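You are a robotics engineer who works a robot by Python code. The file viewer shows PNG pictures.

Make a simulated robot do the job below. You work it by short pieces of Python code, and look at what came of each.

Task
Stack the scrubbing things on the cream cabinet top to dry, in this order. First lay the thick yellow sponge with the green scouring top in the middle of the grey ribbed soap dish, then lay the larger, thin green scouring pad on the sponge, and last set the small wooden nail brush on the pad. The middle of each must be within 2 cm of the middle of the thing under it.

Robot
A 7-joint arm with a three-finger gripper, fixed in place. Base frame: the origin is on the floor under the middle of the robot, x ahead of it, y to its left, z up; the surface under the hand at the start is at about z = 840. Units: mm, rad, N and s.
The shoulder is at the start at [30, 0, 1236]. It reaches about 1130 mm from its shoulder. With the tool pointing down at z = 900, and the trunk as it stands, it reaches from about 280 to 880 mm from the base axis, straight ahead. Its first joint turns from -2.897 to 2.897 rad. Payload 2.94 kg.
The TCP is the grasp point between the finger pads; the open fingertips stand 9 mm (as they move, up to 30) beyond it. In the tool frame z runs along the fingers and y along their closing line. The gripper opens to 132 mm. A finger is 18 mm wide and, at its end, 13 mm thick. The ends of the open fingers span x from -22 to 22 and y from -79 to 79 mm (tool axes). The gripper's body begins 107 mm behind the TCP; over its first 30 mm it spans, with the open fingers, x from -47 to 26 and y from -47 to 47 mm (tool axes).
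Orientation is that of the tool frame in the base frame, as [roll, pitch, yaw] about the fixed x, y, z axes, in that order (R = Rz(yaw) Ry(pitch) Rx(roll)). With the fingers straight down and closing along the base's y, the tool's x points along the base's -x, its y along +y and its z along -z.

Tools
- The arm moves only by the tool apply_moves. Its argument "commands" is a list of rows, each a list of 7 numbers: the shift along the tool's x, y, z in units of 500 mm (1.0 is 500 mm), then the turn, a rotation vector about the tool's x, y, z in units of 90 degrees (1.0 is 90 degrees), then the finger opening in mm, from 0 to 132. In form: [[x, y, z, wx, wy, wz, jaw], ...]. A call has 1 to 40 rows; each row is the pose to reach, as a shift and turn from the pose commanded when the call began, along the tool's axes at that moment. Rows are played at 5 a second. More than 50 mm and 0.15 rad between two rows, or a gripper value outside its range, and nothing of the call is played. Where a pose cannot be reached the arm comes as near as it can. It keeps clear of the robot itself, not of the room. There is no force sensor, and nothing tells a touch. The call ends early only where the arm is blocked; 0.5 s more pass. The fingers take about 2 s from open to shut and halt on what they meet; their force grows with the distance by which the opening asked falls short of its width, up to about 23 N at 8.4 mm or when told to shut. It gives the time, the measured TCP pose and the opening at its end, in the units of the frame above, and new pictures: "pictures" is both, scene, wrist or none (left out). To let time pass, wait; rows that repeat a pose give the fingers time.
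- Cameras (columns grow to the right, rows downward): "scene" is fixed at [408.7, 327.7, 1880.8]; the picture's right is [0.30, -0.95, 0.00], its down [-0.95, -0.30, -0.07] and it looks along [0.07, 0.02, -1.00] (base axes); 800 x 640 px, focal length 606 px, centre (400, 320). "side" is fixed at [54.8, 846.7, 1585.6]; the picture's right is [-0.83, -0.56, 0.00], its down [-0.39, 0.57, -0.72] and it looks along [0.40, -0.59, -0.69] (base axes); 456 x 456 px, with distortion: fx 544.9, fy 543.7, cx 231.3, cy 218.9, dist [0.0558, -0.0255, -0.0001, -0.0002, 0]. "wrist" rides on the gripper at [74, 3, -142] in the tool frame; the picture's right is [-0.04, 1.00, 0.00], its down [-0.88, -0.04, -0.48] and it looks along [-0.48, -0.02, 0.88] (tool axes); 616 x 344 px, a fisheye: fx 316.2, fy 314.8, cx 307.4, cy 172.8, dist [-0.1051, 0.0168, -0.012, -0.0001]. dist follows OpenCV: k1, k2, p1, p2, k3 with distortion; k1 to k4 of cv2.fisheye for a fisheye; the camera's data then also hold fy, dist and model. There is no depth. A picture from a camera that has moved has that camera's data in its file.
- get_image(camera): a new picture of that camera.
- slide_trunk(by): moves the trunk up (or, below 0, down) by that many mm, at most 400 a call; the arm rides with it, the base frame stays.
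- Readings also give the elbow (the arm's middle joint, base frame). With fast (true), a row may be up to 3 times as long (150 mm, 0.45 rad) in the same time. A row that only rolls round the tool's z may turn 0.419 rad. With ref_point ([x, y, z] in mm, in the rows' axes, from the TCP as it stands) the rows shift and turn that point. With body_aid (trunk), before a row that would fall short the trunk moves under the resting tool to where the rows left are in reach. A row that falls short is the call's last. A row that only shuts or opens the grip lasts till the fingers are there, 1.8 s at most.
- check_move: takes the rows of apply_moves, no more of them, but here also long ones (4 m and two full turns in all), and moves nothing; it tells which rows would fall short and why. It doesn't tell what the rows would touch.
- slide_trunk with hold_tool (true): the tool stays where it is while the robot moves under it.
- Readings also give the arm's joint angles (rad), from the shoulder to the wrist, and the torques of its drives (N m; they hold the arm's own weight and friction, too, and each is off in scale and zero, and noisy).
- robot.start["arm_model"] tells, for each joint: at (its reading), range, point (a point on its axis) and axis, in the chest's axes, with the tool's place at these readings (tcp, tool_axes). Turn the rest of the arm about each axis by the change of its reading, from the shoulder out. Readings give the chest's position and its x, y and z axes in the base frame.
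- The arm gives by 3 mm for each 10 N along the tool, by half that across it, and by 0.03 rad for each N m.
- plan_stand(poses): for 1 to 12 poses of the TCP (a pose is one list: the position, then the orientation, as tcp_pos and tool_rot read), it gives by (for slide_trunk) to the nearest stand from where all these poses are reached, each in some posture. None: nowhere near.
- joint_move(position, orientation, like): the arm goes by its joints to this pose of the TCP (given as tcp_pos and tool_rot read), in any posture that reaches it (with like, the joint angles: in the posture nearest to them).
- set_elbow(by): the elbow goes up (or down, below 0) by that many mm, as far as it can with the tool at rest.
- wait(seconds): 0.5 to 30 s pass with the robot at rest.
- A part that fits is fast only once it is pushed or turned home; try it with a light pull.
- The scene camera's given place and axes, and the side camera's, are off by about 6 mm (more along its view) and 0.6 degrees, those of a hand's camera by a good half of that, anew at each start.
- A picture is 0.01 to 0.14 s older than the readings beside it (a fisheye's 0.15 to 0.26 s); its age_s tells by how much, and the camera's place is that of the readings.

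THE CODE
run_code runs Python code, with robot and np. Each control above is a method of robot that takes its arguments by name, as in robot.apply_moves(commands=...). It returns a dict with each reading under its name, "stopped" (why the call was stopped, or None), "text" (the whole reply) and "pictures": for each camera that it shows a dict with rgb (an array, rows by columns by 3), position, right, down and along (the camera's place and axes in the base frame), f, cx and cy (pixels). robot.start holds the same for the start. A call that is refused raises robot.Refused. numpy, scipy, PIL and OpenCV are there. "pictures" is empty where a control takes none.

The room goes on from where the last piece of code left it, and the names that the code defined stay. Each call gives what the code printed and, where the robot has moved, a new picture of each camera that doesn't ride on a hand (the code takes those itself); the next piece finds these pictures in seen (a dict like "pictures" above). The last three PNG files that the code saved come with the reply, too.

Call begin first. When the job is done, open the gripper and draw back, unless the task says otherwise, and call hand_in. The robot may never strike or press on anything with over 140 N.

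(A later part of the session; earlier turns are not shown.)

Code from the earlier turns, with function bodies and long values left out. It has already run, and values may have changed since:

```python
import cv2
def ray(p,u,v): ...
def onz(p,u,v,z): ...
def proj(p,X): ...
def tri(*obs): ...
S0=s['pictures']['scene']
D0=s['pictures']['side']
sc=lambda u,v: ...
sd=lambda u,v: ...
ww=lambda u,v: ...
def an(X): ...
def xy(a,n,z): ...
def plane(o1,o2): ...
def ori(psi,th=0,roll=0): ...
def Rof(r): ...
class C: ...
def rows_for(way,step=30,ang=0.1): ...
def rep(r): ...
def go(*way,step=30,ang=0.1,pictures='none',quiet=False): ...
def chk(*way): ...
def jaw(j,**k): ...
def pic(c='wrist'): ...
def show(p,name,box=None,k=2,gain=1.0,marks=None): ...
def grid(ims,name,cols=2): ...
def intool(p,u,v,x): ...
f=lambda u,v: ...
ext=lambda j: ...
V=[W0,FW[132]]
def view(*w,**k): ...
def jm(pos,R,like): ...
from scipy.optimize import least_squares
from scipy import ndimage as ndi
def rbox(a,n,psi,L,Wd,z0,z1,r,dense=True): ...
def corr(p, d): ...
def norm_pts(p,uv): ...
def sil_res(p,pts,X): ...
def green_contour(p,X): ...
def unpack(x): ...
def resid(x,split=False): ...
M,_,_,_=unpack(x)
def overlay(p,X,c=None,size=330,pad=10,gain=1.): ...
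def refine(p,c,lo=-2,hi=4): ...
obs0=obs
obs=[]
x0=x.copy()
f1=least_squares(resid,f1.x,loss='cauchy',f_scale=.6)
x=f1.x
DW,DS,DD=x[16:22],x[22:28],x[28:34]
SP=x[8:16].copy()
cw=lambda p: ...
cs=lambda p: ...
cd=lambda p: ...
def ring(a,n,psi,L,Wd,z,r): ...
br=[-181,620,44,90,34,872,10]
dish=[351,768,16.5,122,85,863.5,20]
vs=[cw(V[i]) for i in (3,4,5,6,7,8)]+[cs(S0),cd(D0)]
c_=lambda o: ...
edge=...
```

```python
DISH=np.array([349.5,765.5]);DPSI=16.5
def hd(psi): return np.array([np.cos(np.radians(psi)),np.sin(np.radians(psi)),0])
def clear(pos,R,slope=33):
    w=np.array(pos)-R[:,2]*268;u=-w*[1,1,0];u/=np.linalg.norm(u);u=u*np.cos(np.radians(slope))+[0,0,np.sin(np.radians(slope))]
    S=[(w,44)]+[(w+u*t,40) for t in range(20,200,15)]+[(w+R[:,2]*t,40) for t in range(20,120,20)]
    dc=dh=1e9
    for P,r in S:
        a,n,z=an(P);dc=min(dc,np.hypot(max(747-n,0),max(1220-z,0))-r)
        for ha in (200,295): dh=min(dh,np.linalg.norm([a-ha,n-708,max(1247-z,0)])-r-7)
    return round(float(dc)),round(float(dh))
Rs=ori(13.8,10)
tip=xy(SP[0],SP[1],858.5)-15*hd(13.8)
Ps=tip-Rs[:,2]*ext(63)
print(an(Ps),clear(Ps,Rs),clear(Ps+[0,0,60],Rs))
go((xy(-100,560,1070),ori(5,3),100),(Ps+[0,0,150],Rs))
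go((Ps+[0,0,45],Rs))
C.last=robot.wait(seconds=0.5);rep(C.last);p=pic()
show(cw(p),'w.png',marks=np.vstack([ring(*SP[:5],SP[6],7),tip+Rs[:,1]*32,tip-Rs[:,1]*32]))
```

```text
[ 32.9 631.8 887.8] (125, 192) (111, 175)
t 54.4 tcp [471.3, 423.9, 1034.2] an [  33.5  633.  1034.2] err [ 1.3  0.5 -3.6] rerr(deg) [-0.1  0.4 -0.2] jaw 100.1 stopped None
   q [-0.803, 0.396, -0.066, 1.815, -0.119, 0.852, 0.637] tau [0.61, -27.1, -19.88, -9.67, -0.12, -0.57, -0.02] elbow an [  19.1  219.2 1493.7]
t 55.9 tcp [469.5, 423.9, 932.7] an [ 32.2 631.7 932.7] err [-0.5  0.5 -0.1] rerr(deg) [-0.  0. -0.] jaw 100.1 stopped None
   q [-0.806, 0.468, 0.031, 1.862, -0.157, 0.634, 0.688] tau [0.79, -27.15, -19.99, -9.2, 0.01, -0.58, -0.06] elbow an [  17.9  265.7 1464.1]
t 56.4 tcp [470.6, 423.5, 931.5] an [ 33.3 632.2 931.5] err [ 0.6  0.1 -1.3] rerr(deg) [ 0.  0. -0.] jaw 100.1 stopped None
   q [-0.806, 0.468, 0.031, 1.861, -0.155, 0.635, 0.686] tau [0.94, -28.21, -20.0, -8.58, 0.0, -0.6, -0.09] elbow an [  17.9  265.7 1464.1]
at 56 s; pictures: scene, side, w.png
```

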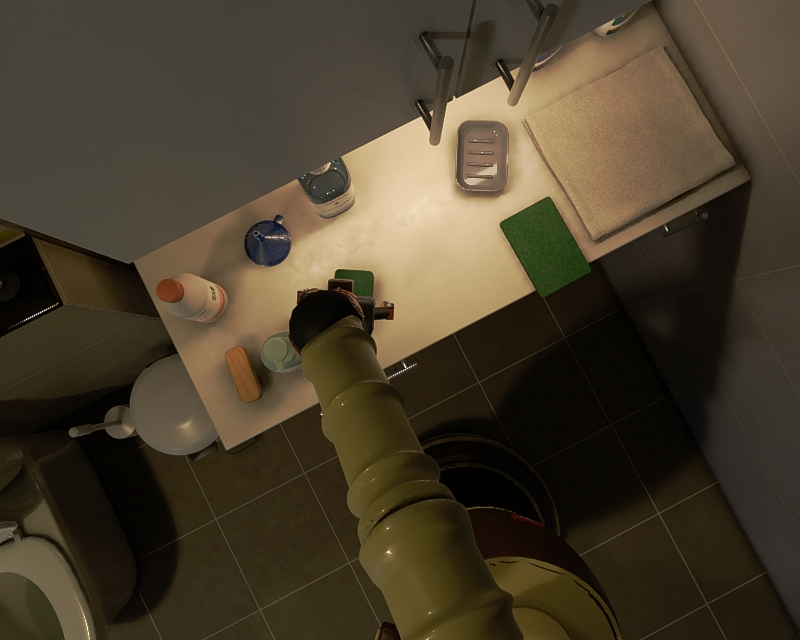

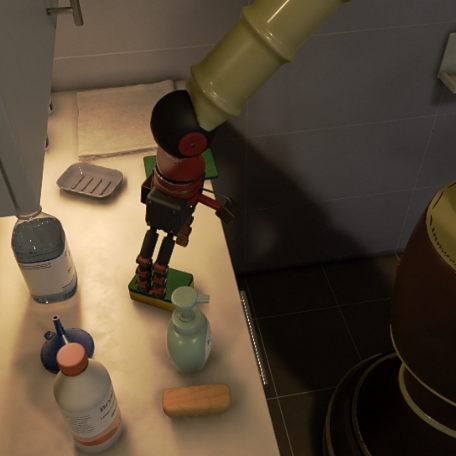

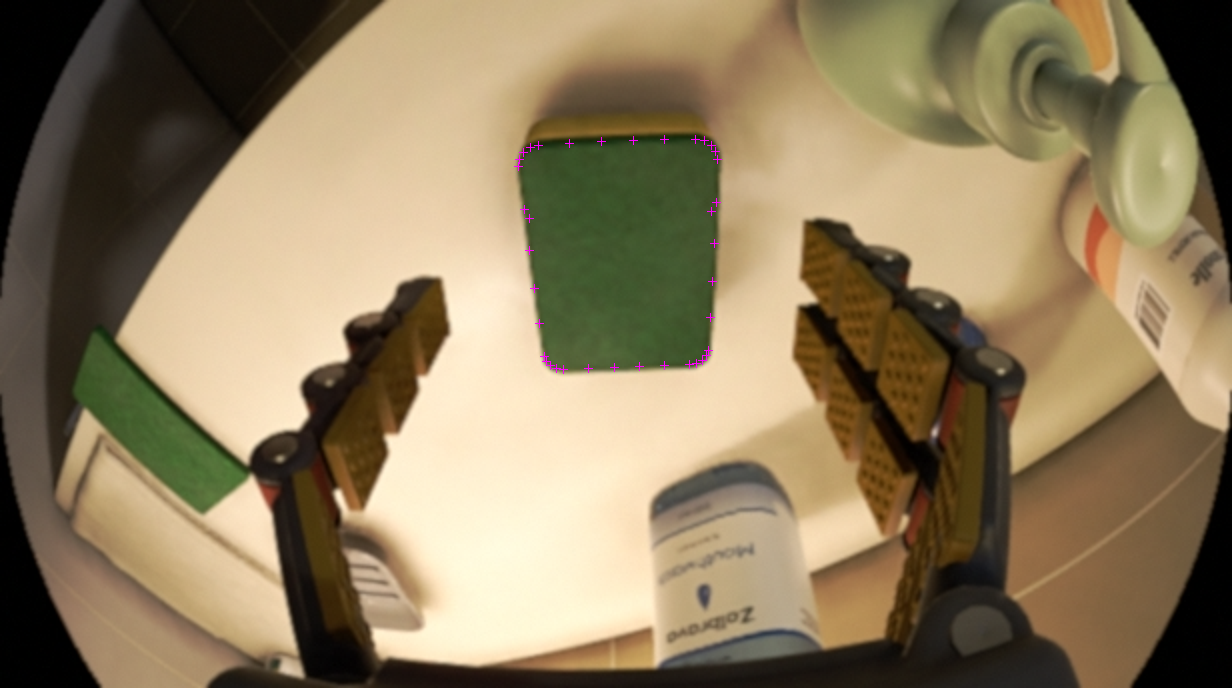

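```python
go((Ps,Rs),step=12)
jaw(72);C.last=robot.wait(seconds=0.5);rep(C.last)
p1=pic();d1=pic('side')
jaw(56);C.last=robot.wait(seconds=0.8);rep(C.last)
p2=pic();d2=pic('side')
grid([show(p1,None,box=(180,30,440,250),k=3),show(p2,None,box=(180,30,440,250),k=3),show(d1,None,box=(110,225,230,325),k=6.5,gain=1.4),show(d2,None,box=(110,225,230,325),k=6.5,gain=1.4)],'w.png')
```

```text
t 57.7 tcp [472.0, 424.4, 888.7] an [ 33.7 633.9 888.7] err [2.  1.  0.9] rerr(deg) [-0.  0. -0.] jaw 100.1 stopped None
   q [-0.805, 0.517, 0.07, 1.857, -0.176, 0.552, 0.71] tau [0.6, -28.94, -20.42, -7.97, -0.02, -0.63, -0.06] elbow an [  16.   289.3 1445.8]
t 58.6 tcp [472.3, 424.1, 888.9] an [ 34.1 633.9 888.9] err [2.3 0.7 1.1] rerr(deg) [-0.1  0.1 -0. ] jaw 72.1 stopped None
   q [-0.805, 0.517, 0.07, 1.857, -0.176, 0.553, 0.709] tau [0.83, -28.82, -20.58, -8.63, -0.08, -0.53, -0.05] elbow an [  16.2  290.7 1445.4]
t 59.1 tcp [472.3, 424.1, 888.9] an [ 34.1 633.9 888.9] err [2.3 0.7 1.1] rerr(deg) [-0.1  0.1 -0. ] jaw 72.1 stopped None
   q [-0.805, 0.517, 0.07, 1.857, -0.176, 0.553, 0.709] tau [0.73, -28.78, -20.49, -8.43, -0.07, -0.53, -0.05] elbow an [  15.2  290.  1443.4]
t 60.1 tcp [471.7, 425.0, 888.9] an [ 33.  634.1 888.9] err [1.7 1.6 1.1] rerr(deg) [-0.1  0.1 -0. ] jaw 57.3 stopped None
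   q [-0.805, 0.518, 0.07, 1.854, -0.175, 0.557, 0.707] tau [1.43, -27.55, -19.66, -7.74, -0.05, -0.31, -0.06] elbow an [  18.3  289.3 1443.9]
t 60.9 tcp [471.6, 424.9, 888.8] an [ 33.  633.9 888.8] err [1.6 1.5 1. ] rerr(deg) [-0.1  0.1 -0. ] jaw 57.3 stopped None
   q [-0.805, 0.518, 0.07, 1.854, -0.173, 0.555, 0.707] tau [1.16, -27.64, -19.67, -7.67, -0.06, -0.37, -0.01] elbow an [  18.3  289.3 1443.9]
at 61 s; pictures: scene, side, w.png
```

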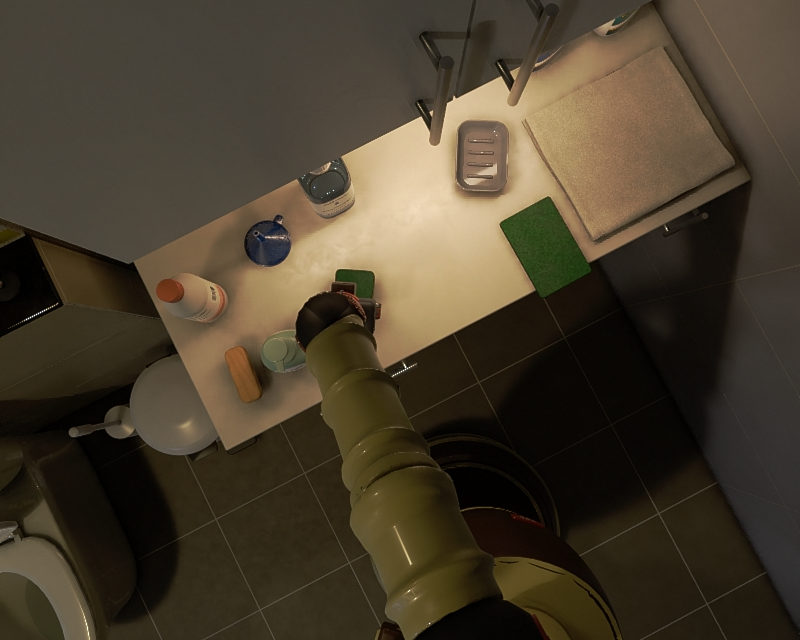

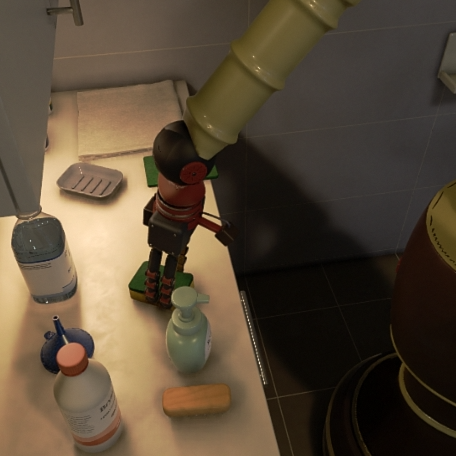

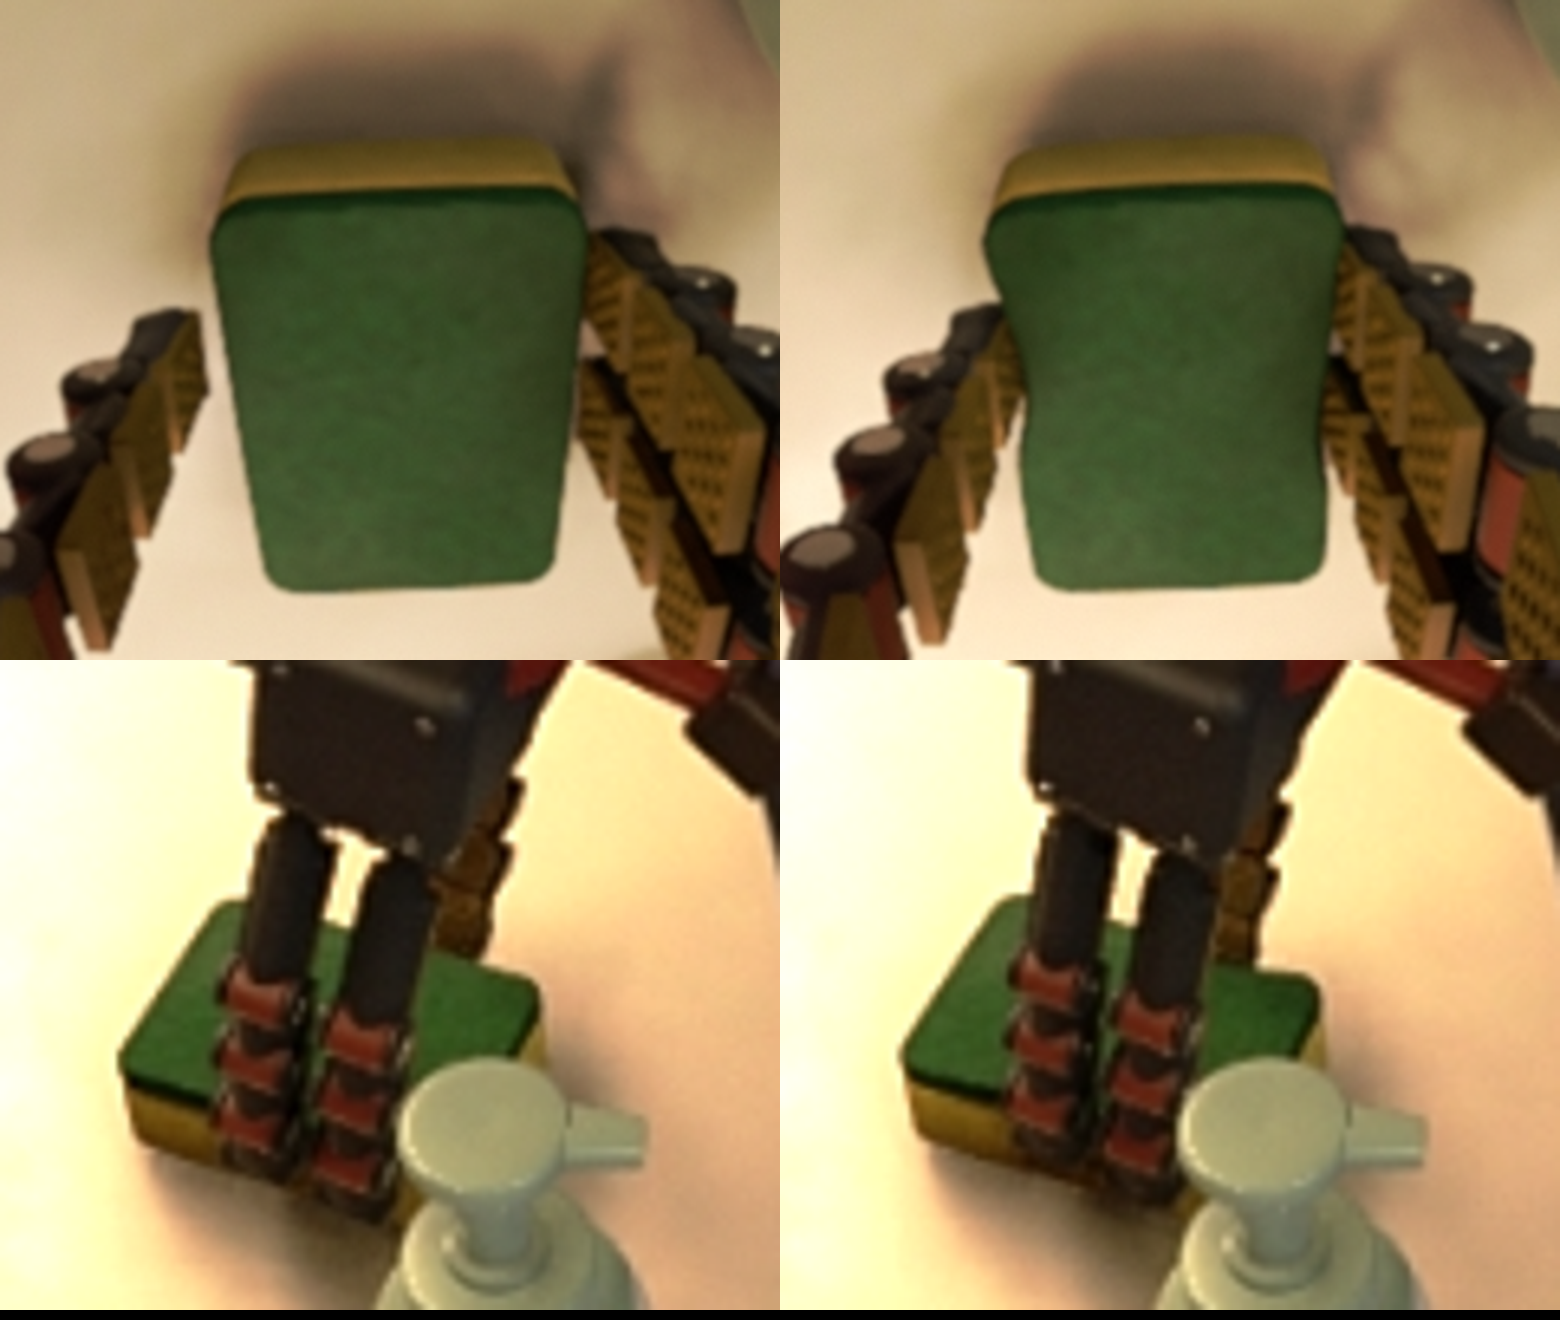

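```python
G_tcp=np.array(C.last['tcp_pos']);G_R=Rof(C.last)
sp_in=G_R.T@(xy(SP[0],SP[1],840)-G_tcp);print('sponge bottom centre in tool',sp_in)
go((Ps+[0,0,20],Rs),step=7);go((Ps+[0,0,50],Rs),step=15)
C.last=robot.wait(seconds=0.5)
p3=pic();d3=pic('side')
grid([show(p2,None,box=(180,30,440,250),k=3),show(p3,None,box=(180,30,440,250),k=3),show(d3,None,box=(110,205,230,305),k=6.5,gain=1.4)],'w.png')
```

```text
sponge bottom centre in tool [-9.6 -1.  51.2]
t 62.0 tcp [470.8, 424.7, 907.0] an [ 32.6 633.2 907. ] err [ 0.8  1.3 -0.8] rerr(deg) [-0.1  0.1 -0. ] jaw 63.9 stopped None
   q [-0.806, 0.492, 0.058, 1.854, -0.166, 0.593, 0.698] tau [0.36, -28.58, -20.82, -8.71, -0.1, -0.46, -0.05] elbow an [  13.5  280.1 1453.9]
t 63.6 tcp [470.1, 423.2, 938.6] an [ 33.2 631.7 938.6] err [ 0.1 -0.2  0.8] rerr(deg) [-0.1  0.1 -0. ] jaw 57.0 stopped None
   q [-0.806, 0.454, 0.04, 1.85, -0.154, 0.651, 0.682] tau [0.61, -27.92, -20.23, -8.78, -0.1, -0.64, -0.02] elbow an [  14.6  262.6 1466. ]
at 64 s; pictures: scene, side, w.png
```

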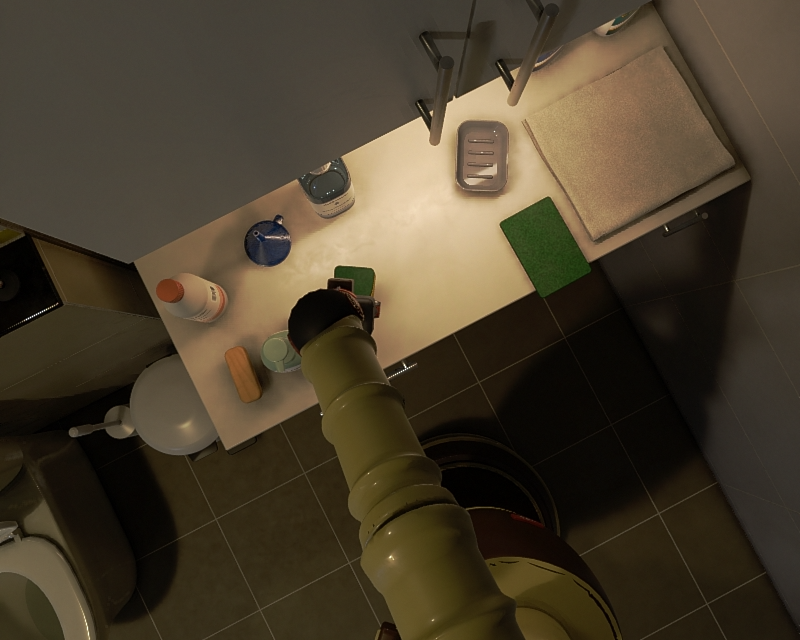

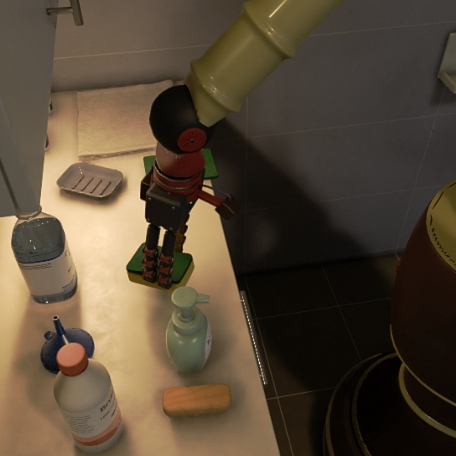

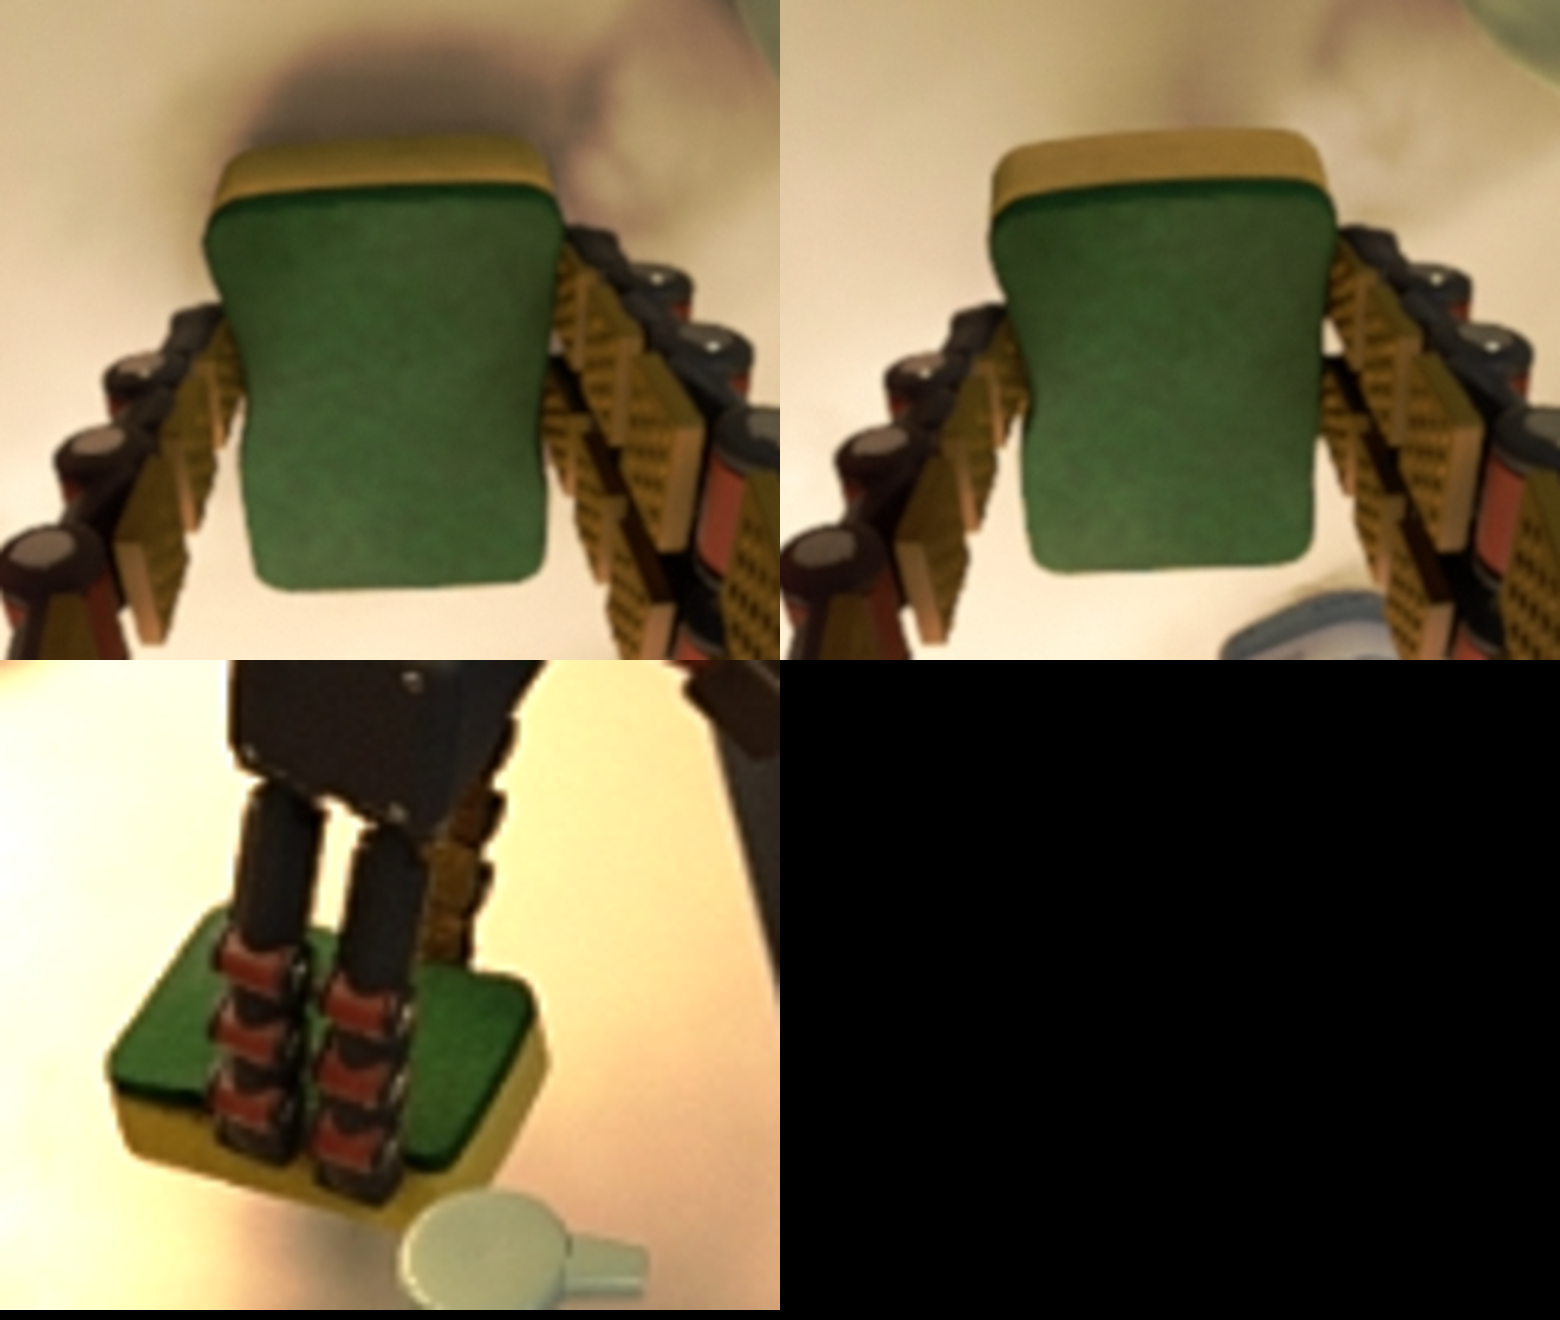

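```python
print(C.last['text'])
go((Ps+[0,0,8],Rs,47),step=15)
for i in range(4):
    r=go((Ps+[0,0,8+(i%2)*2],Rs),quiet=True);print(r['time_s'],r['grip_width'])
    r=robot.wait(seconds=0.5);print('  w',r['time_s'],r['grip_width'])
C.last=r
p4=pic();d4=pic('side')
grid([show(p3,None,box=(180,30,440,250),k=3),show(p4,None,box=(180,30,440,250),k=3),show(d4,None,box=(110,225,230,325),k=6.5,gain=1.4)],'w.png')
```

```text
time_s: 64.1
tcp_pos: [470.0, 423.1, 938.6]
tool_rot: [-3.139, 0.172, -2.901]
grip_width: 57.0
joint angles: [-0.806, 0.456, 0.04, 1.85, -0.154, 0.651, 0.682]
joint torques: [0.49, -27.72, -20.43, -8.95, -0.07, -0.51, -0.03]
elbow: [196.0, 175.4, 1466.0]
trunk travel left (down, up): [-152.0, 388.0]
chest position: [4.1, 4.6, 1087.2]
chest axes: [[1.0, 0.0, -0.0037], [0.0, 1.0, -0.0041], [0.0037, 0.0041, 1.0]]
t 65.2 tcp [471.4, 422.9, 897.6] an [ 34.3 632.4 897.6] err [ 1.4 -0.5  1.8] rerr(deg) [-0.2  0.2 -0. ] jaw 48.8 stopped None
   q [-0.805, 0.497, 0.077, 1.85, -0.171, 0.576, 0.703] tau [0.42, -28.81, -20.54, -8.07, -0.09, -0.56, -0.08] elbow an [  16.   286.7 1450.2]
65.8 48.4
  w 66.3 48.4
66.8 48.4
  w 67.3 48.4
67.8 48.4
  w 68.3 48.4
68.8 48.4
  w 69.3 48.4
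at 69 s; pictures: scene, side, w.png
```

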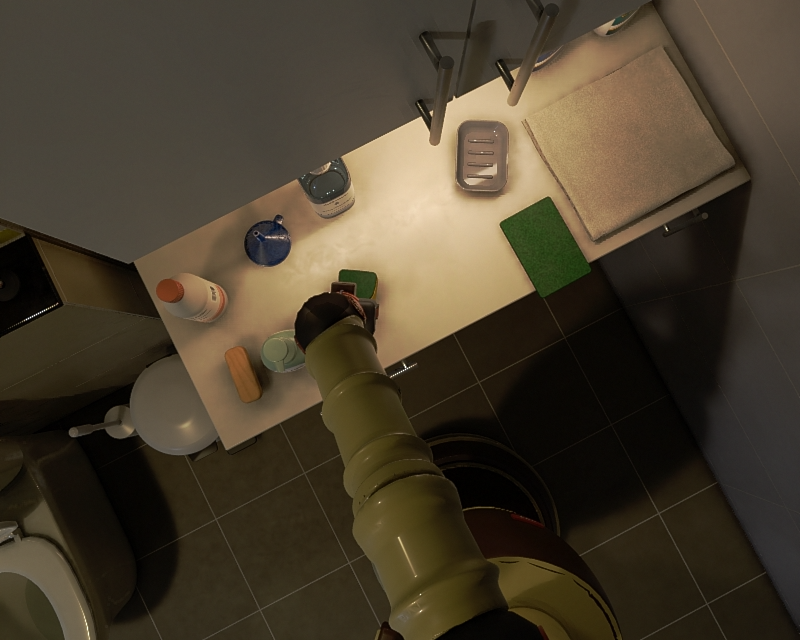

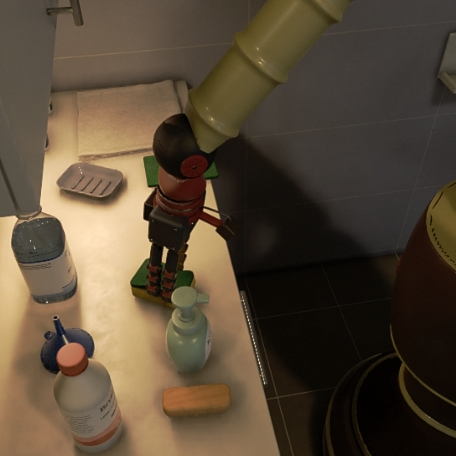

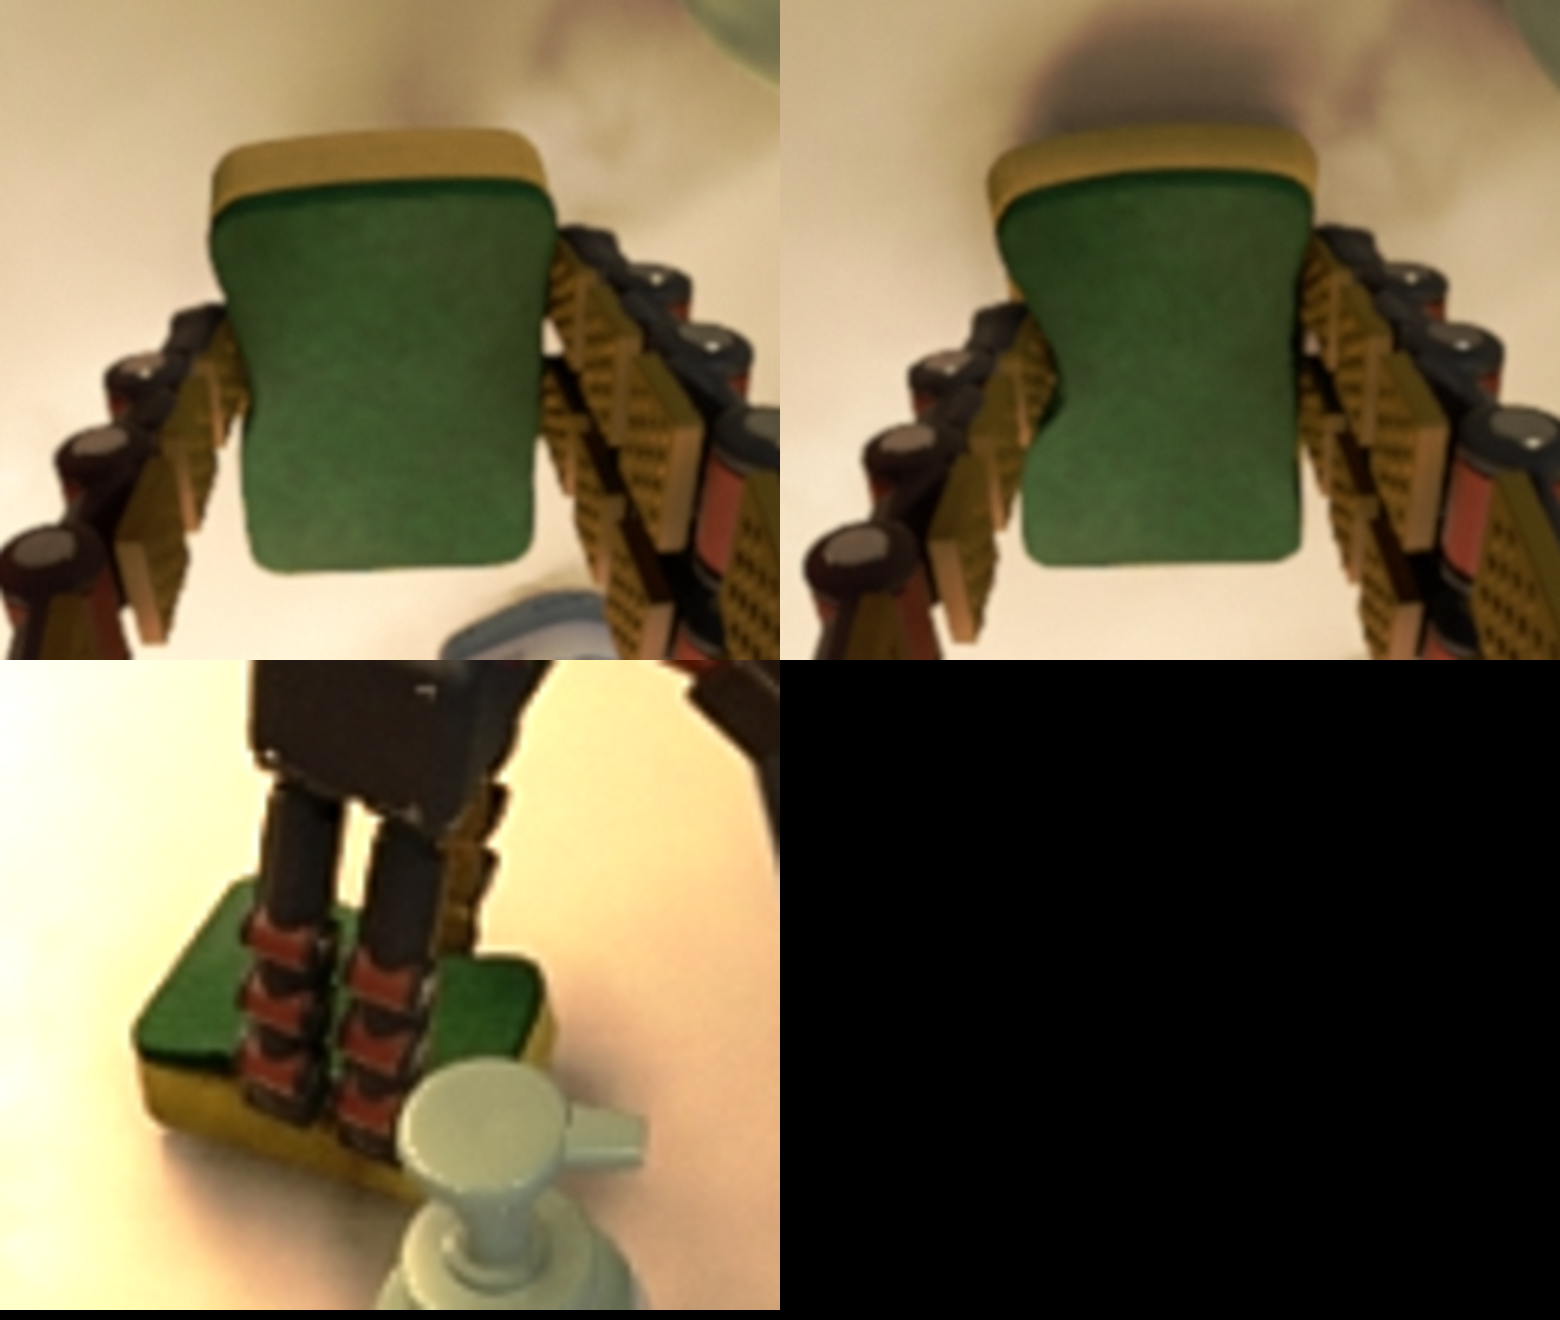

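```python
go((Ps+[0,0,3],Rs),step=4)
jaw(80);C.last=robot.wait(seconds=0.8);rep(C.last)
p5=pic()
def fit_one(ps,par,free,Xc,cal=True):
    ob=[]
    for p in ps:
        c=green_contour(p,Xc);c=refine(p,c);ob.append((p,norm_pts(p,c)))
    par=np.array(par,float)
    def rs(y):
        q=par.copy();q[free]=y;X=rbox(*q);return np.concatenate([sil_res(p,n_,X)-.38 for p,n_ in ob])
    f=least_squares(rs,par[free],loss='soft_l1');f=least_squares(rs,f.x,loss='cauchy',f_scale=.7)
    q=par.copy();q[free]=f.x;print('fit',q,'med',np.median(abs(rs(f.x))).round(2));return q
SP2=fit_one([cw(p5)],SP,[0,1,2,3,4],xy(SP[0],SP[1],870))
show(cw(p5),'w.png',marks=ring(*SP2[:5],SP[6],7))
```

```text
t 70.0 tcp [469.5, 422.3, 892.7] an [ 33.4 630.6 892.7] err [-0.5 -1.1  1.9] rerr(deg) [-0.1  0.2 -0.1] jaw 48.7 stopped None
   q [-0.806, 0.501, 0.084, 1.85, -0.175, 0.564, 0.709] tau [1.33, -27.76, -19.25, -7.32, -0.05, -0.39, -0.08] elbow an [  12.2  285.7 1448.9]
t 71.0 tcp [469.4, 422.9, 891.9] an [ 32.9 631.  891.9] err [-0.6 -0.5  1.1] rerr(deg) [-0.1  0.2 -0.1] jaw 80.1 stopped None
   q [-0.806, 0.503, 0.084, 1.85, -0.175, 0.564, 0.707] tau [0.88, -28.92, -20.79, -8.13, -0.03, -0.51, -0.06] elbow an [  14.7  285.4 1446.6]
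t 71.8 tcp [469.5, 422.9, 892.0] an [ 33. 631. 892.] err [-0.5 -0.5  1.2] rerr(deg) [-0.1  0.2 -0.1] jaw 80.1 stopped None
   q [-0.806, 0.503, 0.084, 1.85, -0.173, 0.564, 0.707] tau [0.69, -28.6, -20.62, -8.13, -0.07, -0.51, -0.06] elbow an [  15.   285.5 1447.6]
fit [ 43.8 646.2  12.5  94.9  64.4 864.  869.2   7.5] med 0.15
at 72 s; pictures: scene, side, w.png
```

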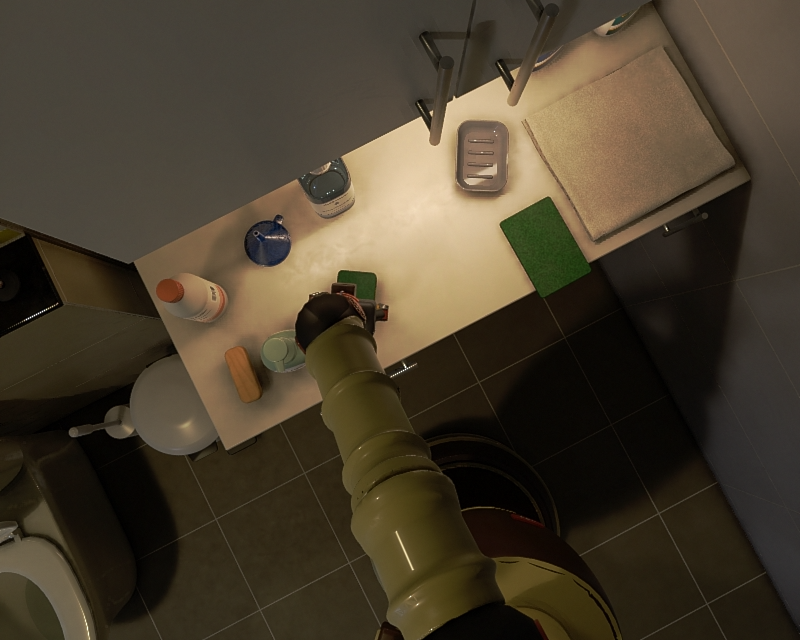

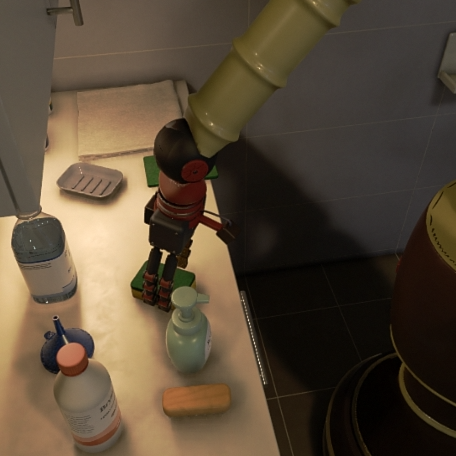

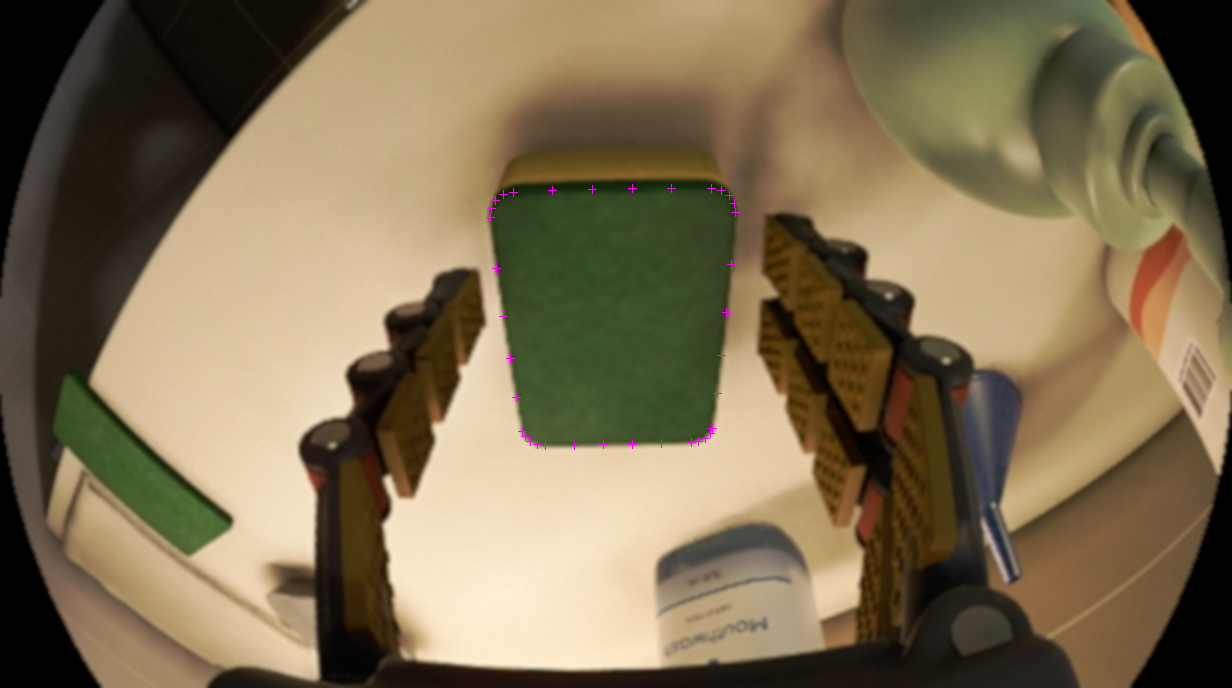

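```python
Rs=ori(12.5,10)
tip=xy(SP2[0],SP2[1],857)-12*hd(12.5)
Ps=tip-Rs[:,2]*ext(55)
go((Ps,Rs),step=4)
jaw(48);C.last=robot.wait(seconds=1.5);rep(C.last)
G_tcp=np.array(C.last['tcp_pos']);G_R=Rof(C.last)
sp_in=G_R.T@(xy(SP2[0],SP2[1],840)-G_tcp);print('sponge bottom centre in tool',sp_in)
p2=pic()
for dz in (3,8,16,30):
    r=go((Ps+[0,0,dz],Rs),step=5,quiet=True);print(r['time_s'],r['tcp_pos'],r['grip_width'])
C.last=robot.wait(seconds=1);rep(C.last)
p3=pic();d3=pic('side')
grid([show(p2,None,box=(180,30,440,250),k=3),show(p3,None,box=(180,30,440,250),k=3),show(d3,None,box=(110,215,230,315),k=6.5,gain=1.4)],'w.png')
```

```text
t 72.5 tcp [469.9, 422.4, 886.3] an [ 33.6 631.  886.3] err [-1.2  0.2 -0.2] rerr(deg) [-0.2  0.2  0.2] jaw 80.1 stopped None
   q [-0.805, 0.508, 0.089, 1.848, -0.18, 0.559, 0.73] tau [0.02, -29.23, -20.79, -8.03, -0.12, -0.59, -0.03] elbow an [  15.  291. 1444.]
t 73.5 tcp [470.7, 422.4, 888.0] an [ 34.2 631.5 888. ] err [-0.4  0.2  1.5] rerr(deg) [-0.1 -0.2  0.1] jaw 50.0 stopped None
   q [-0.806, 0.504, 0.089, 1.852, -0.188, 0.552, 0.738] tau [1.37, -26.53, -19.25, -7.83, -0.07, -0.36, -0.11] elbow an [  14.4  289.8 1447.4]
t 75.0 tcp [470.7, 422.2, 887.7] an [ 34.3 631.4 887.7] err [-0.4 -0.   1.2] rerr(deg) [-0.1 -0.   0.1] jaw 50.0 stopped None
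   q [-0.806, 0.504, 0.091, 1.852, -0.188, 0.552, 0.738] tau [1.34, -26.86, -19.05, -7.5, -0.11, -0.26, -0.05] elbow an [  14.4  289.8 1447.4]
sponge bottom centre in tool [-9. -0. 50.]
75.5 [470.6, 421.2, 890.7] 49.6
76.2 [470.2, 421.9, 894.7] 49.6
77.0 [471.6, 421.8, 904.2] 49.6
78.0 [471.8, 421.8, 918.0] 49.6
t 79.0 tcp [471.9, 421.9, 917.8] an [ 35.4 632.  917.8] err [ 0.8 -0.3  1.3] rerr(deg) [-0.1 -0.   0.1] jaw 49.6 stopped None
   q [-0.806, 0.469, 0.072, 1.847, -0.175, 0.609, 0.723] tau [0.69, -28.15, -20.45, -8.49, -0.06, -0.55, -0.06] elbow an [  11.9  272.2 1458.7]
at 79 s; pictures: scene, side, w.png
```

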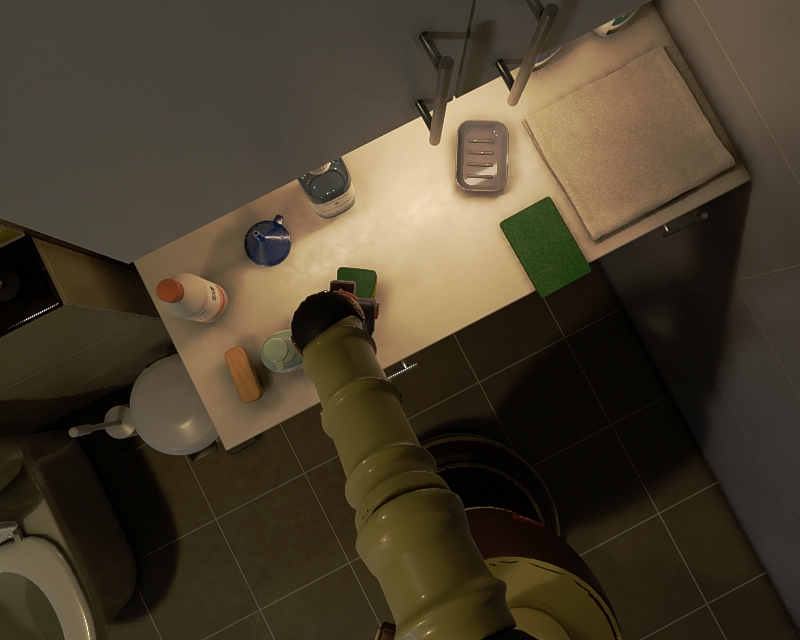

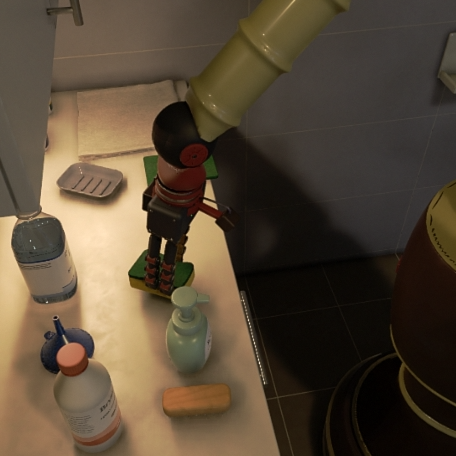

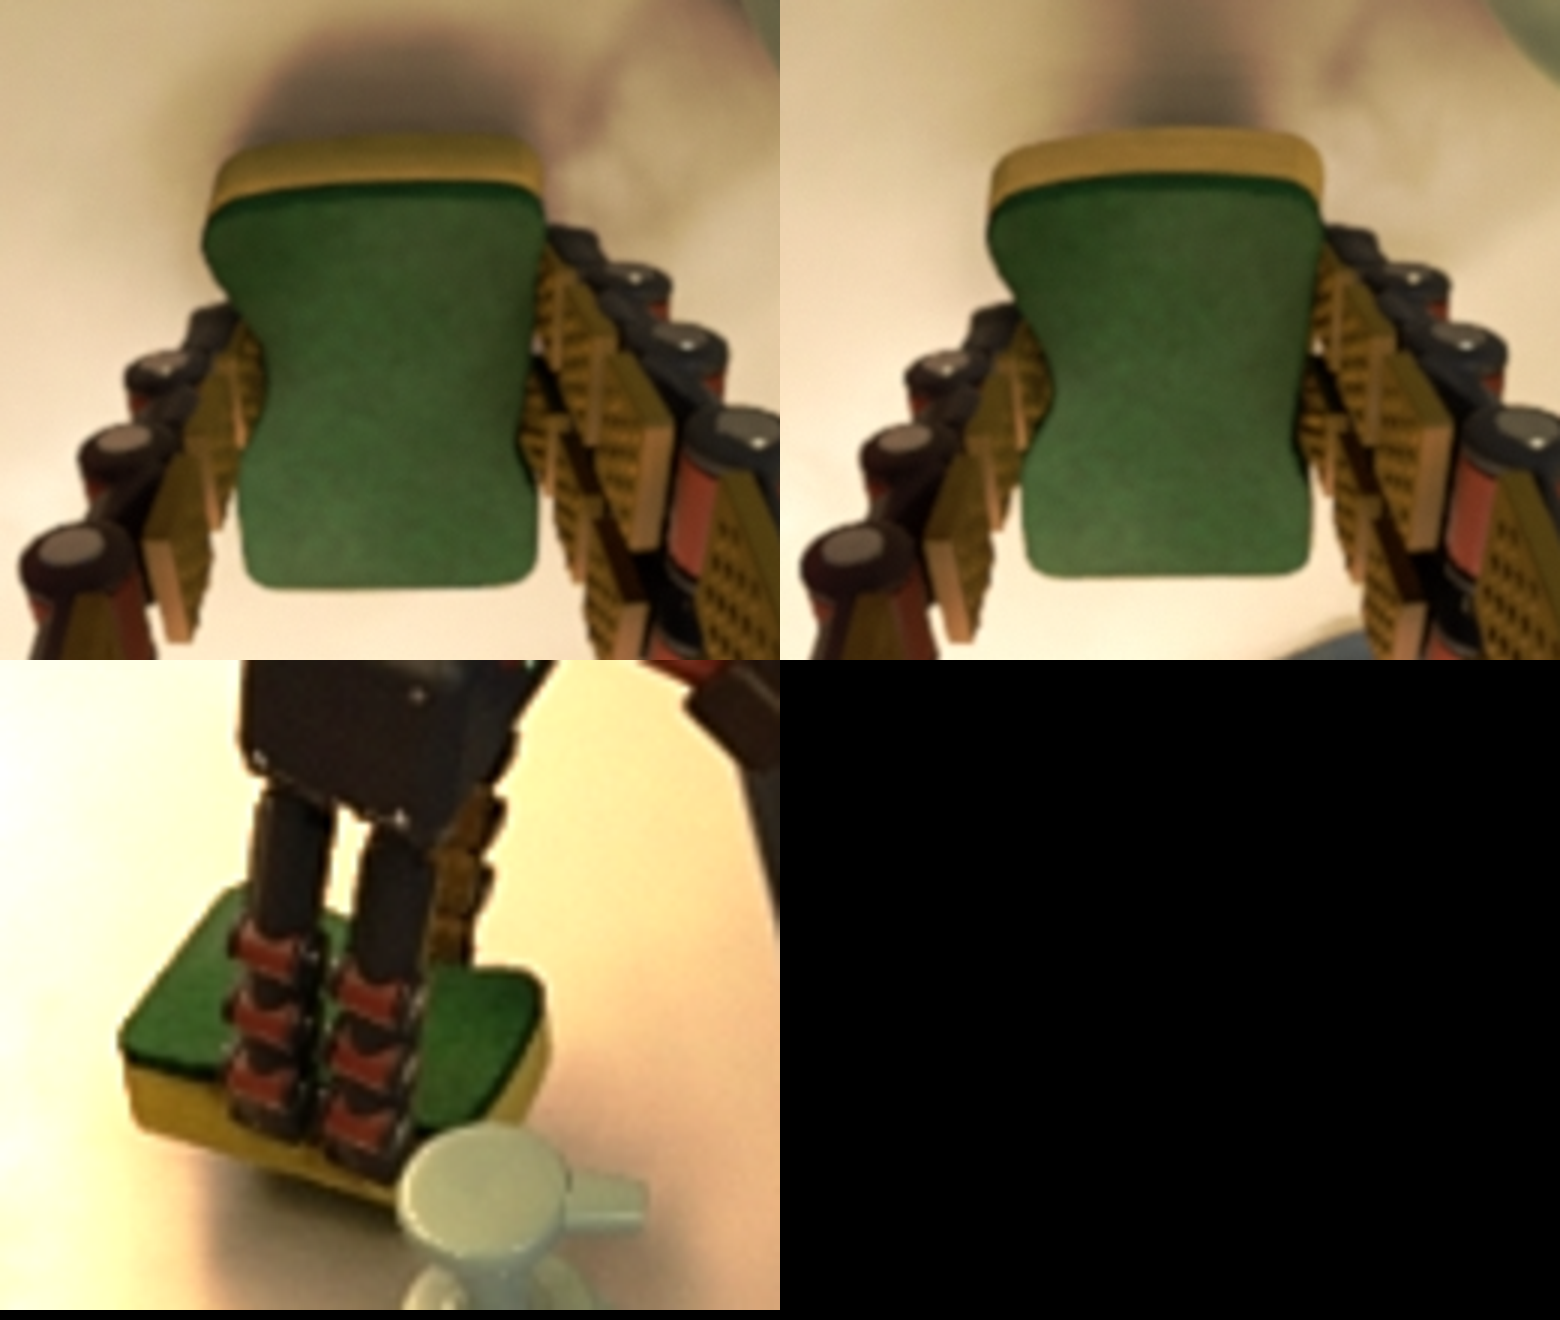

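```python
sp_in2=sp_in+[0,0,2]
def pose_for(inn,a,n,z,psi,th):
    R=ori(psi,th);return (xy(a,n,z)-R@inn,R)
w1=pose_for(sp_in2,150,650,882,14,12)
w2=pose_for(sp_in2,300,680,882,16.5,16)
w3=pose_for(sp_in2,*DISH,876,16.5,16)
w4=pose_for(sp_in2,*DISH,862,16.5,12)
w5=pose_for(sp_in2,*DISH,848,16.5,10)
for w in (w1,w2,w3,w4,w5):print(an(w[0]),clear(*w),'lowest finger corner z',(w[0]+w[1]@[22,0,30])[2].round(1))
chk(w1,w2,w3,w4,w5)
go(w1,w2,step=20)
go(w3,step=12)
C.last=robot.wait(seconds=0.6);rep(C.last)
p3=pic();d3=pic('side');s3=pic('scene')
dish=[*DISH,16.5,121,84,863,20]
grid([show(cw(p3),None,box=(180,30,440,250),k=3,marks=ring(*dish)),show(d3,None,box=(30,0,210,220),k=3.5,gain=1.3)],'w.png')
```

```text
[139.9 633.2 931. ] (120, 110) lowest finger corner z 897.1
[289.  659.8 929.5] (112, 83) lowest finger corner z 894.6
[338.5 745.3 923.5] (33, 21) lowest finger corner z 888.6
[340.1 748.3 911. ] (23, 19) lowest finger corner z 877.1
[340.9 749.8 897.7] (26, 22) lowest finger corner z 864.3
every row is in reach
t 82.4 tcp [671.2, 262.4, 930.9] an [289.1 660.2 930.9] err [0.3 0.2 1.4] rerr(deg) [-0.  -0.1  0.1] jaw 49.6 stopped None
   q [-0.398, 0.545, 0.065, 1.695, -0.056, 0.552, 0.155] tau [0.57, -30.26, -22.26, -9.56, -0.04, -0.88, -0.03] elbow an [ 127.5  280.1 1437.7]
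t 84.7 tcp [766.6, 286.1, 922.3] an [339.8 744.4 922.3] err [ 0.2 -1.6 -1.2] rerr(deg) [-0.2  0.  -0. ] jaw 49.6 stopped None
   q [-0.379, 0.768, 0.007, 1.381, -0.038, 0.702, 0.117] tau [0.85, -36.39, -24.59, -9.97, 0.05, -0.78, -0.06] elbow an [ 157.   333.3 1376.6]
t 85.3 tcp [766.3, 286.1, 922.2] an [339.6 744.2 922.2] err [-0.1 -1.6 -1.3] rerr(deg) [ 0.  -0.  -0.1] jaw 49.6 stopped None
   q [-0.379, 0.766, 0.007, 1.382, -0.038, 0.7, 0.117] tau [0.77, -36.94, -24.54, -9.89, -0.02, -0.92, -0.04] elbow an [ 157.   333.3 1376.6]
at 85 s; pictures: scene, side, w.png
```

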